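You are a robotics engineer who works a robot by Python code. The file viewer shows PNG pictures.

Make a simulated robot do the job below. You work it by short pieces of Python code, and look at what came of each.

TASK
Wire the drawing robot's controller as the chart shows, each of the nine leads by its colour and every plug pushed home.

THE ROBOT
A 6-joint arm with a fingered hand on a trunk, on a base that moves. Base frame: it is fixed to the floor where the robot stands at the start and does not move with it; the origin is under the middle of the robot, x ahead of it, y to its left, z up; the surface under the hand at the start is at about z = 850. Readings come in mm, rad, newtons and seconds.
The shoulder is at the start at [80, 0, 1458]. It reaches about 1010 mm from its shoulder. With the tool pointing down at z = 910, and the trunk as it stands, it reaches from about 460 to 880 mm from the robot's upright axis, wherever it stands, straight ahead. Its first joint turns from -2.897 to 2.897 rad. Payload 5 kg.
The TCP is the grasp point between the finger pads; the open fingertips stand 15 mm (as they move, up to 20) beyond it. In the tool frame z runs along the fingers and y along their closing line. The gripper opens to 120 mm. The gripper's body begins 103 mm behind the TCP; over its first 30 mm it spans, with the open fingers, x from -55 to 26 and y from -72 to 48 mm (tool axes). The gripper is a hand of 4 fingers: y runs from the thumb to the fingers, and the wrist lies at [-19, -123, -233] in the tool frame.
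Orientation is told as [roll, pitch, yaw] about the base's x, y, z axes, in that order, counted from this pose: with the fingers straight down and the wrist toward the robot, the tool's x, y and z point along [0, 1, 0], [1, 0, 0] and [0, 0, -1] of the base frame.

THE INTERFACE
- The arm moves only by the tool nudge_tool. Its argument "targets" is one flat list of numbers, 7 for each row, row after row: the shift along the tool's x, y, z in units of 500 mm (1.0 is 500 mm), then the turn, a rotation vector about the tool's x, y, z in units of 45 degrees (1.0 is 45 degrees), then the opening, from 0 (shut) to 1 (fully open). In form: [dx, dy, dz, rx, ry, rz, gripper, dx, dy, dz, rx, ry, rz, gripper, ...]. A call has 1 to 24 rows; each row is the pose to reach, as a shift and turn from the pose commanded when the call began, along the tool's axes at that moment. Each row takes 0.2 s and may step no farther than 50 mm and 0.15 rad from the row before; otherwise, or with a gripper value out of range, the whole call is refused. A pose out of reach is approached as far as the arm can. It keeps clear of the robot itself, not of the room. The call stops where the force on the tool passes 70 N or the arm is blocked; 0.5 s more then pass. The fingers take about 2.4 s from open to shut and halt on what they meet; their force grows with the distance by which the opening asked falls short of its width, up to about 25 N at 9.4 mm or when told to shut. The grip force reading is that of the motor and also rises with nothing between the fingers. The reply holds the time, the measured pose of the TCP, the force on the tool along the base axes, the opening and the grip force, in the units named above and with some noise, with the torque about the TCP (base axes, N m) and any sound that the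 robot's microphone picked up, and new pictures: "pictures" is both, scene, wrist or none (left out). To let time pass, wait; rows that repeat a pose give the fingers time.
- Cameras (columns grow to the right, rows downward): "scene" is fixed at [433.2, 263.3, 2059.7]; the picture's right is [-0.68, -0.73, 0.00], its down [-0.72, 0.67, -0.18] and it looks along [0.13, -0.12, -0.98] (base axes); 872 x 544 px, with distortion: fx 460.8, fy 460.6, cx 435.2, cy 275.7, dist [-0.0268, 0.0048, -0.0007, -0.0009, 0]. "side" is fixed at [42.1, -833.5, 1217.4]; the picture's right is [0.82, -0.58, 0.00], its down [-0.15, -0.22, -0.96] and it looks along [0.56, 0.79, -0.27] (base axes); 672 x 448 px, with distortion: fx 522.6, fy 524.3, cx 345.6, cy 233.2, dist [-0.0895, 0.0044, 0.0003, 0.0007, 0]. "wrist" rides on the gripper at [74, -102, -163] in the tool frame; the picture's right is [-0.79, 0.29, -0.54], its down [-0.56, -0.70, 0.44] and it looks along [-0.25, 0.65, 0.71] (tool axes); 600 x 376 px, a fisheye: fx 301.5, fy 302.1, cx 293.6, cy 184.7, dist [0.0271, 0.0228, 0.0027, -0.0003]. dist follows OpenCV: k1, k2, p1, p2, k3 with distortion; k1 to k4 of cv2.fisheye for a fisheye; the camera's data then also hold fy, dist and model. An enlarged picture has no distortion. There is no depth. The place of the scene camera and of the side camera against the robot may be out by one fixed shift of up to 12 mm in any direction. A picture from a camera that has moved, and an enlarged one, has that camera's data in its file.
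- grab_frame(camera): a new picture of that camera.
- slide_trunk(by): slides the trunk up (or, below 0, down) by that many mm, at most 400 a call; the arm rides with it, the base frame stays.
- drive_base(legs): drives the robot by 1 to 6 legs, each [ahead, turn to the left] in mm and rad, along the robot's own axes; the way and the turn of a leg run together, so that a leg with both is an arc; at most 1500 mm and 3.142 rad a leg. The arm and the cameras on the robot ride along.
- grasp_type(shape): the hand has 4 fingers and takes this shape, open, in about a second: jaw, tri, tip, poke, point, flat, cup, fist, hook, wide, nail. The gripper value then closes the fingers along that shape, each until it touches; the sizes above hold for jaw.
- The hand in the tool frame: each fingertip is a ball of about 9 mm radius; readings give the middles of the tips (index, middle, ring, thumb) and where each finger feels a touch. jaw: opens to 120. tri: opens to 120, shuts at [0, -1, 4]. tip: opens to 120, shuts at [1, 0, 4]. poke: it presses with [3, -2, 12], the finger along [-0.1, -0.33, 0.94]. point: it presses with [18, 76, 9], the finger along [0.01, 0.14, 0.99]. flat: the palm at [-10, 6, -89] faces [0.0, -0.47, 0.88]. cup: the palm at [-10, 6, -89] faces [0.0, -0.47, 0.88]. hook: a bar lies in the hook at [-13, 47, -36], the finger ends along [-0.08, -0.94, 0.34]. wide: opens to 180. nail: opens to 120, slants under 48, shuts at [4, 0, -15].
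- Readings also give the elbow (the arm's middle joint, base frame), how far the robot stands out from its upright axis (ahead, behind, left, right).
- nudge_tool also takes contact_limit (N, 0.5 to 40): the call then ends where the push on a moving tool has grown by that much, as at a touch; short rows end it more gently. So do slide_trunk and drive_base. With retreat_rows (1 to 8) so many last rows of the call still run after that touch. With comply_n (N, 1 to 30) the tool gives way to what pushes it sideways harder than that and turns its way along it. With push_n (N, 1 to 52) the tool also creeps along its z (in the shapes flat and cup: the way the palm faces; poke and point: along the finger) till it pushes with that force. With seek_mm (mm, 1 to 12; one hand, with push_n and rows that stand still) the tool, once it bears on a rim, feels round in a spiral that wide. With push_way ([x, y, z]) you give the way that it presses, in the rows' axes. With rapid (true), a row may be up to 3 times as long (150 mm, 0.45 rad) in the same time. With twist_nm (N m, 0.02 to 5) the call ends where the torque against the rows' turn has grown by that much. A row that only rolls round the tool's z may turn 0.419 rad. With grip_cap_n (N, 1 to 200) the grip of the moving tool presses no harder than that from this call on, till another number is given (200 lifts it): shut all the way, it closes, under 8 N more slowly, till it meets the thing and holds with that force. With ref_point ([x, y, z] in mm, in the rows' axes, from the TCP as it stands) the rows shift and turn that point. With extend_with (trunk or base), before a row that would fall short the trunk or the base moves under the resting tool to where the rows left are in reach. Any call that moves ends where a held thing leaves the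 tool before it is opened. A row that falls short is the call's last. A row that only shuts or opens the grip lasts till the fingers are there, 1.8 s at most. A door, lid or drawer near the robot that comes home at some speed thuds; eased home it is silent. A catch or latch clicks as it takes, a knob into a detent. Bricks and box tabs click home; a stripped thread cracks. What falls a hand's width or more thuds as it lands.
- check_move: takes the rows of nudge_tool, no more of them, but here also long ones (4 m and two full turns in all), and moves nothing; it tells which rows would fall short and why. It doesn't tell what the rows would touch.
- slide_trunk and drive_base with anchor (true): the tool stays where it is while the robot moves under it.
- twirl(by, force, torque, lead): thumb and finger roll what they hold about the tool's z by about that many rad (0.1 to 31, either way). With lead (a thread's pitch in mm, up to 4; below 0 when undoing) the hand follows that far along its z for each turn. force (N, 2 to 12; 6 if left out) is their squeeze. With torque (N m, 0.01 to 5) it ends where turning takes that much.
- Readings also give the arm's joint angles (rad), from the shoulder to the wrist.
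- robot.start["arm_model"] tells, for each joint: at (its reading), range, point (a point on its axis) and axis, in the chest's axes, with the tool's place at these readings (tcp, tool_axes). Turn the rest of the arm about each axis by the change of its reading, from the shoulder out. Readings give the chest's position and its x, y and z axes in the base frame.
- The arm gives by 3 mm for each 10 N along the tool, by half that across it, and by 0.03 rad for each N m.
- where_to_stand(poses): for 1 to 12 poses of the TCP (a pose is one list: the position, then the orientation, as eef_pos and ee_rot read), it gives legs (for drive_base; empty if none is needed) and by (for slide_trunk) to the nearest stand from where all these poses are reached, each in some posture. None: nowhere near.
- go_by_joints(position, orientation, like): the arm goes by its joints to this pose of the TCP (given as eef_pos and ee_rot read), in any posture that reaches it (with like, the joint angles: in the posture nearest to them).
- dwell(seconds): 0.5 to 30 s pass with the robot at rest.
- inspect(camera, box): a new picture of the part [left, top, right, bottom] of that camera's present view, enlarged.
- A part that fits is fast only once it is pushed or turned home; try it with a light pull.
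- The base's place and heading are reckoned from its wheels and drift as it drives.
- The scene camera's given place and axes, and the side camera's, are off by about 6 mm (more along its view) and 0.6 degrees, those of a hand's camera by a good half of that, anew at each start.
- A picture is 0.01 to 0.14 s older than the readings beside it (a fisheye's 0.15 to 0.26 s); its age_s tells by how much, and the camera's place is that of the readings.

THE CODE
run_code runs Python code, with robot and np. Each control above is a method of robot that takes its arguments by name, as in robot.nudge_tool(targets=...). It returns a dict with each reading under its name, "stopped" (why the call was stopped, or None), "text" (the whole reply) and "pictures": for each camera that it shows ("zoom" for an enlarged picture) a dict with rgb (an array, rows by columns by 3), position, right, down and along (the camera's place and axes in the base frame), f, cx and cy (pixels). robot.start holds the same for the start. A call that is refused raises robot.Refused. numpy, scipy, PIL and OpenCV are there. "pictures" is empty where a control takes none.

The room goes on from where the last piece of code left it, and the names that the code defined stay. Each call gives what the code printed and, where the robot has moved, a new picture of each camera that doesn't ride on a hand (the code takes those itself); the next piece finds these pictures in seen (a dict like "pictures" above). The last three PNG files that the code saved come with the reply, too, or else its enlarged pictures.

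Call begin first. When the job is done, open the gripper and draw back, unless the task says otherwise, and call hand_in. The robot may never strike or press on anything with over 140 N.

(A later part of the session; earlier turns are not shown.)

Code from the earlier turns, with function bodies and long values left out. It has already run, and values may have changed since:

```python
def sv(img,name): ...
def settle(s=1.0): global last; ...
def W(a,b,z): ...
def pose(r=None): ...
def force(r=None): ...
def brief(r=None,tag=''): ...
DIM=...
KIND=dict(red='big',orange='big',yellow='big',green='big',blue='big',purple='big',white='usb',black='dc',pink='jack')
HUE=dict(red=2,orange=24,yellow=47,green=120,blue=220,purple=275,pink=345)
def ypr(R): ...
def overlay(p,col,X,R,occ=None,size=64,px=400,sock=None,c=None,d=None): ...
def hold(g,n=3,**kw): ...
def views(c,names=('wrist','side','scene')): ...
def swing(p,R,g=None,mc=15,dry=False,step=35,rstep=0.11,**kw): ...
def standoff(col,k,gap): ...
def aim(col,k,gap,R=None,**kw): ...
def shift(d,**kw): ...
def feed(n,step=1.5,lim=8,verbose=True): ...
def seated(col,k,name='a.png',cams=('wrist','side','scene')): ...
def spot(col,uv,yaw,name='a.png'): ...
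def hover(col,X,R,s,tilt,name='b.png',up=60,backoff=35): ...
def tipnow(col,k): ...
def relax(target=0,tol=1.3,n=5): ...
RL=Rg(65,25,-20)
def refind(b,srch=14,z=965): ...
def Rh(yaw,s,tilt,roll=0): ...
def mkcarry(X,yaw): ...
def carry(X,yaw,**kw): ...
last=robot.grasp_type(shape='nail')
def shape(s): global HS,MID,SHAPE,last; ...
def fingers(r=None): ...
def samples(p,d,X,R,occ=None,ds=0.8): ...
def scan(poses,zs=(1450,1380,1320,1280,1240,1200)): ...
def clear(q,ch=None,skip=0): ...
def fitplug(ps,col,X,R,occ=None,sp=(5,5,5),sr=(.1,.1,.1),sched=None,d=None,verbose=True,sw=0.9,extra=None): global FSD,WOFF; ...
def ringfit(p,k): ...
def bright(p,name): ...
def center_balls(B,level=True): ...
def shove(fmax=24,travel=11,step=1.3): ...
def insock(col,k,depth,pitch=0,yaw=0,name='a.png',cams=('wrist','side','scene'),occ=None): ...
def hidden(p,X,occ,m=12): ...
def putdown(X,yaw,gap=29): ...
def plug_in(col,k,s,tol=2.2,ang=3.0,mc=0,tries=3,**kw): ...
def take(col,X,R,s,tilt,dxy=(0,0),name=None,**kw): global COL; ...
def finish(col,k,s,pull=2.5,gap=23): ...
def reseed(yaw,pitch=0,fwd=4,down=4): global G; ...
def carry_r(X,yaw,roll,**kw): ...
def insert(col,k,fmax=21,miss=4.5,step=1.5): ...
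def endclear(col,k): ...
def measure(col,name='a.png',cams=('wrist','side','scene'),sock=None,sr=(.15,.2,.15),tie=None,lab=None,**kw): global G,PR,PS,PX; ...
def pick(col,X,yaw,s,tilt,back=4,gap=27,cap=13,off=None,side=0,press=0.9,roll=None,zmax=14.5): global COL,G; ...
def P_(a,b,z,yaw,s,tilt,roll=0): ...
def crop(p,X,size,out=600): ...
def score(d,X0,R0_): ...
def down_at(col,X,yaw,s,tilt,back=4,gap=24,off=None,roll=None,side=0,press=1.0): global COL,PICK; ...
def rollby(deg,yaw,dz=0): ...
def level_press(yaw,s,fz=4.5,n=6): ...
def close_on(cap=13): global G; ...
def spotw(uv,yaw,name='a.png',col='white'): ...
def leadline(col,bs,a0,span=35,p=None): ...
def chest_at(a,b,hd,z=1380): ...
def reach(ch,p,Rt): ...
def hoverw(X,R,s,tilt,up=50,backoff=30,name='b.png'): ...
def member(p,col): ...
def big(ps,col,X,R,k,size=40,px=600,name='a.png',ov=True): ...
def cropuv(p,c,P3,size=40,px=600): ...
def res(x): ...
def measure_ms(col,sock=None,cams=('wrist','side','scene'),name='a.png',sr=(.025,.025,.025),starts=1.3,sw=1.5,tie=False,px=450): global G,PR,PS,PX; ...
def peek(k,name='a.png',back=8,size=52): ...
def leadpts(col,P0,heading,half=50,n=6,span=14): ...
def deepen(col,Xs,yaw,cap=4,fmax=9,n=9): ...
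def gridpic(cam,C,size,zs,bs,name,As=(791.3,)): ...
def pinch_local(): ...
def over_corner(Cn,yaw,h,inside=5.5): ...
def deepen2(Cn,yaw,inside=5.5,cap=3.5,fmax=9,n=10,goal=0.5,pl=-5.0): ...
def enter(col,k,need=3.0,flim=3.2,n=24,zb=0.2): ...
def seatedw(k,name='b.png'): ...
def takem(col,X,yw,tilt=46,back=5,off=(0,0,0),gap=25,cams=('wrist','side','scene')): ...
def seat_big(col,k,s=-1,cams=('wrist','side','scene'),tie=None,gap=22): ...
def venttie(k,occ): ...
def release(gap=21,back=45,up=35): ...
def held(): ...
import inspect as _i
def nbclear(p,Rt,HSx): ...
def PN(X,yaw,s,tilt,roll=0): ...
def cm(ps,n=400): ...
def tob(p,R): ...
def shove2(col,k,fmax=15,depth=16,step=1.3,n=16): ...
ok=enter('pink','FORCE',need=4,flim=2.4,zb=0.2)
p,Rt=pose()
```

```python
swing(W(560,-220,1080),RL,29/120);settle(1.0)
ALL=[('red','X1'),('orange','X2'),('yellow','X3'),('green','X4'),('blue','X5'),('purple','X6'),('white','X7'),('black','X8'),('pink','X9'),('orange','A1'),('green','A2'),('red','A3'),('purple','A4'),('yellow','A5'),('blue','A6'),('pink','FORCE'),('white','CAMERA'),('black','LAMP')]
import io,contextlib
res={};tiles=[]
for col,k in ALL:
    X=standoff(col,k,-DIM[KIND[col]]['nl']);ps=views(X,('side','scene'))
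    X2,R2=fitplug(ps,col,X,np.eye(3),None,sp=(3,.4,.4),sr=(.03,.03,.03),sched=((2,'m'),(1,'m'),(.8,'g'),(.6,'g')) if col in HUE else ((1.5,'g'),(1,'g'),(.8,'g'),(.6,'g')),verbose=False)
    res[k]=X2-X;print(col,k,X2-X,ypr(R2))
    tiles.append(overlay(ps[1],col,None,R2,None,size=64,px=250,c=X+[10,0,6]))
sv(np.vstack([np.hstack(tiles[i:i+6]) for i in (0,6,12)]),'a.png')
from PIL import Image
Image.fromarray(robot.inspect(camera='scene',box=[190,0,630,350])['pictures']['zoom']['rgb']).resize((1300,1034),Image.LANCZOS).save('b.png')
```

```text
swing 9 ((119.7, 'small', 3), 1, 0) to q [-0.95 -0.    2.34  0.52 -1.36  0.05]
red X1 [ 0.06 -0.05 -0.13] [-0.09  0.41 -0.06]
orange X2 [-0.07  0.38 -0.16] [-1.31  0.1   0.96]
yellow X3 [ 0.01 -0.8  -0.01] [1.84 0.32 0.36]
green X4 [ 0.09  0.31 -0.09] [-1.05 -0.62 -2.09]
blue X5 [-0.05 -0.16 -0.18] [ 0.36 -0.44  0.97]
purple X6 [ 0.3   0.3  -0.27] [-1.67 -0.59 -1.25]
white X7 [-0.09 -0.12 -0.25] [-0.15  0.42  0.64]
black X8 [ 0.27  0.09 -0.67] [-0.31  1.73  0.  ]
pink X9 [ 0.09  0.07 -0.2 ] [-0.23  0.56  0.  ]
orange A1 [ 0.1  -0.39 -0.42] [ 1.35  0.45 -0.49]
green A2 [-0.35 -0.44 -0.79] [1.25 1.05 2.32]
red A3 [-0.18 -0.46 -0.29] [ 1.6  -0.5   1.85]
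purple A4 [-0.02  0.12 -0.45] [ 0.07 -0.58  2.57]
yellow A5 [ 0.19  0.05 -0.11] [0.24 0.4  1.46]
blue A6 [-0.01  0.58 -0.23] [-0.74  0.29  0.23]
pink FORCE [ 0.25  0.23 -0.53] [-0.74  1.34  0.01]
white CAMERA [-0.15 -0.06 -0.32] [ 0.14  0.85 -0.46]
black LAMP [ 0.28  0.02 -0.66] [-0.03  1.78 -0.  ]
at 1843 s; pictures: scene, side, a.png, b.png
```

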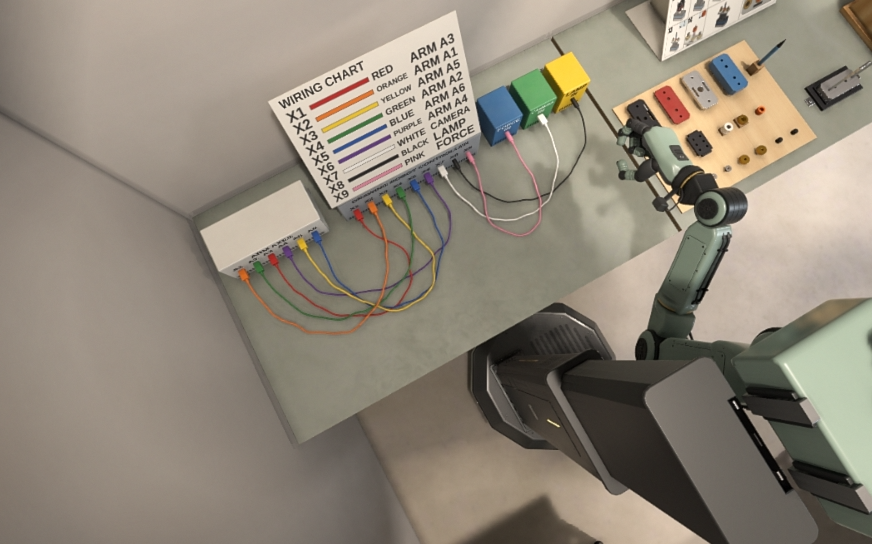

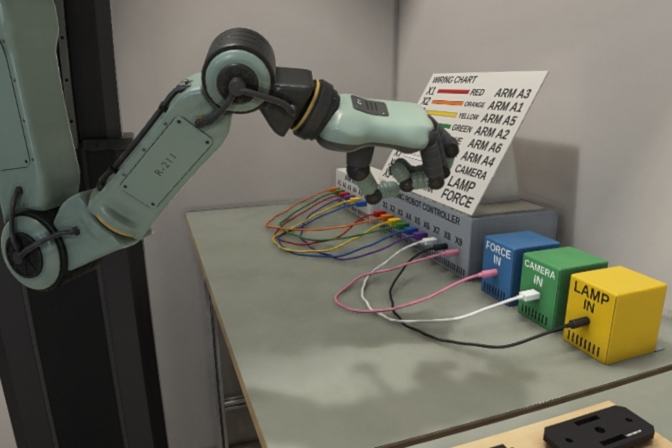

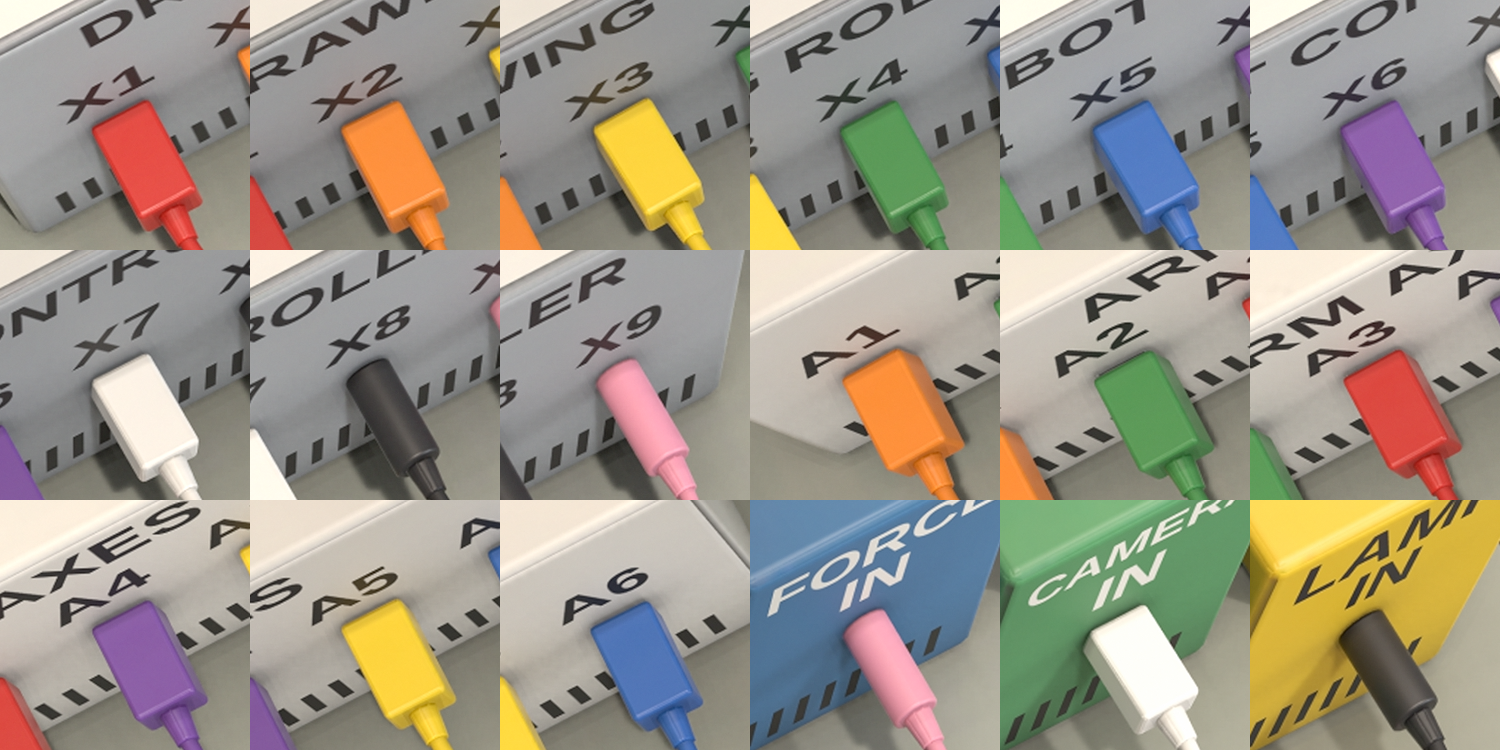

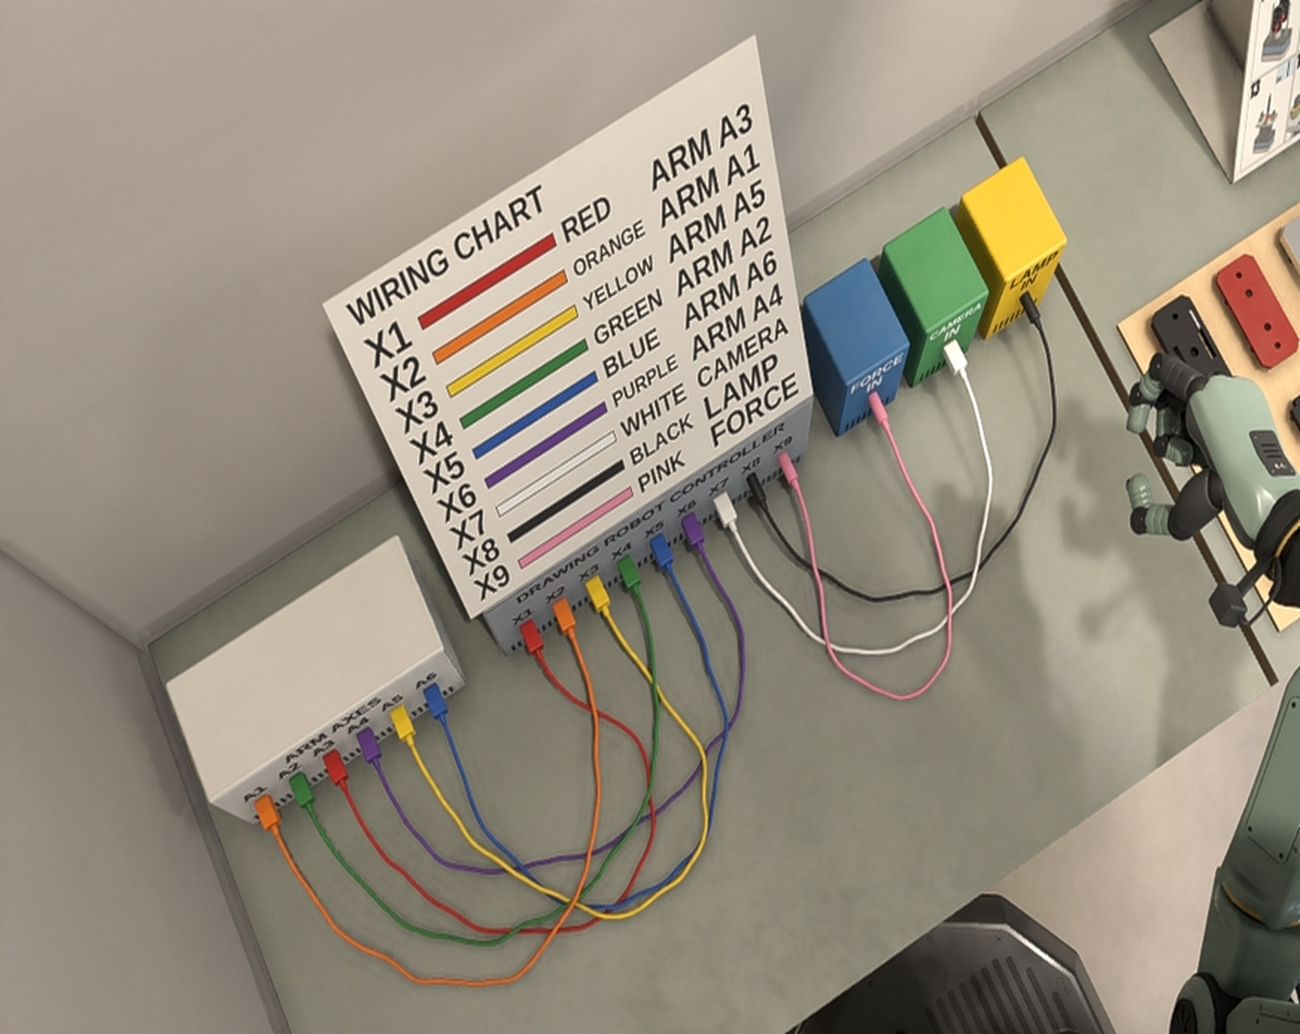

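```python
swing(W(520,-170,1100),RL,1.0);hold(1.0,1);hold(1.0,1);last=robot.dwell(seconds=3);print(last['finger_gap'],last.get('touch'),last['text'].count('heard'));brief()
```

```text
swing 2 ((209.6, 'table', 20), 1, 0) to q [-1.02 -0.11  2.52  0.45 -1.42  0.13]
115.9 None 0
 t=1848 p [ 519.82 -169.23 1101.  ] F [-0.01  0.19  0.11] gap 115.9 gf 0.0 q [-1.02 -0.11  2.53  0.45 -1.42  0.13]
at 1848 s; pictures: scene, side
```

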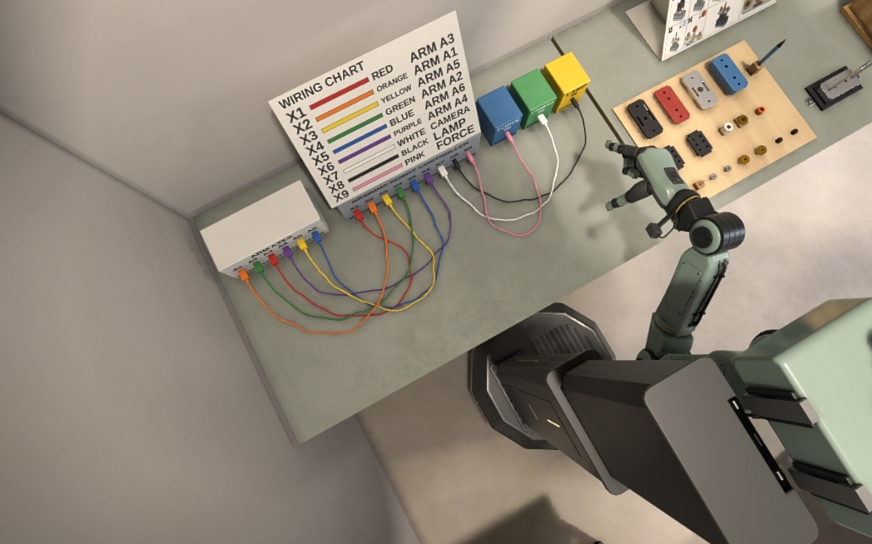

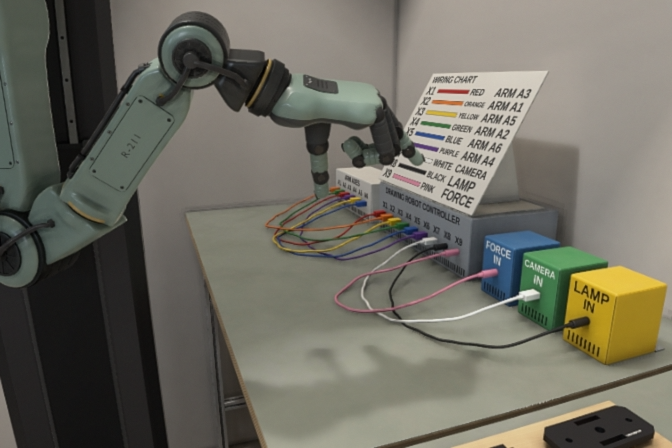

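Request:
hand_in()

```text
Handed in.
```

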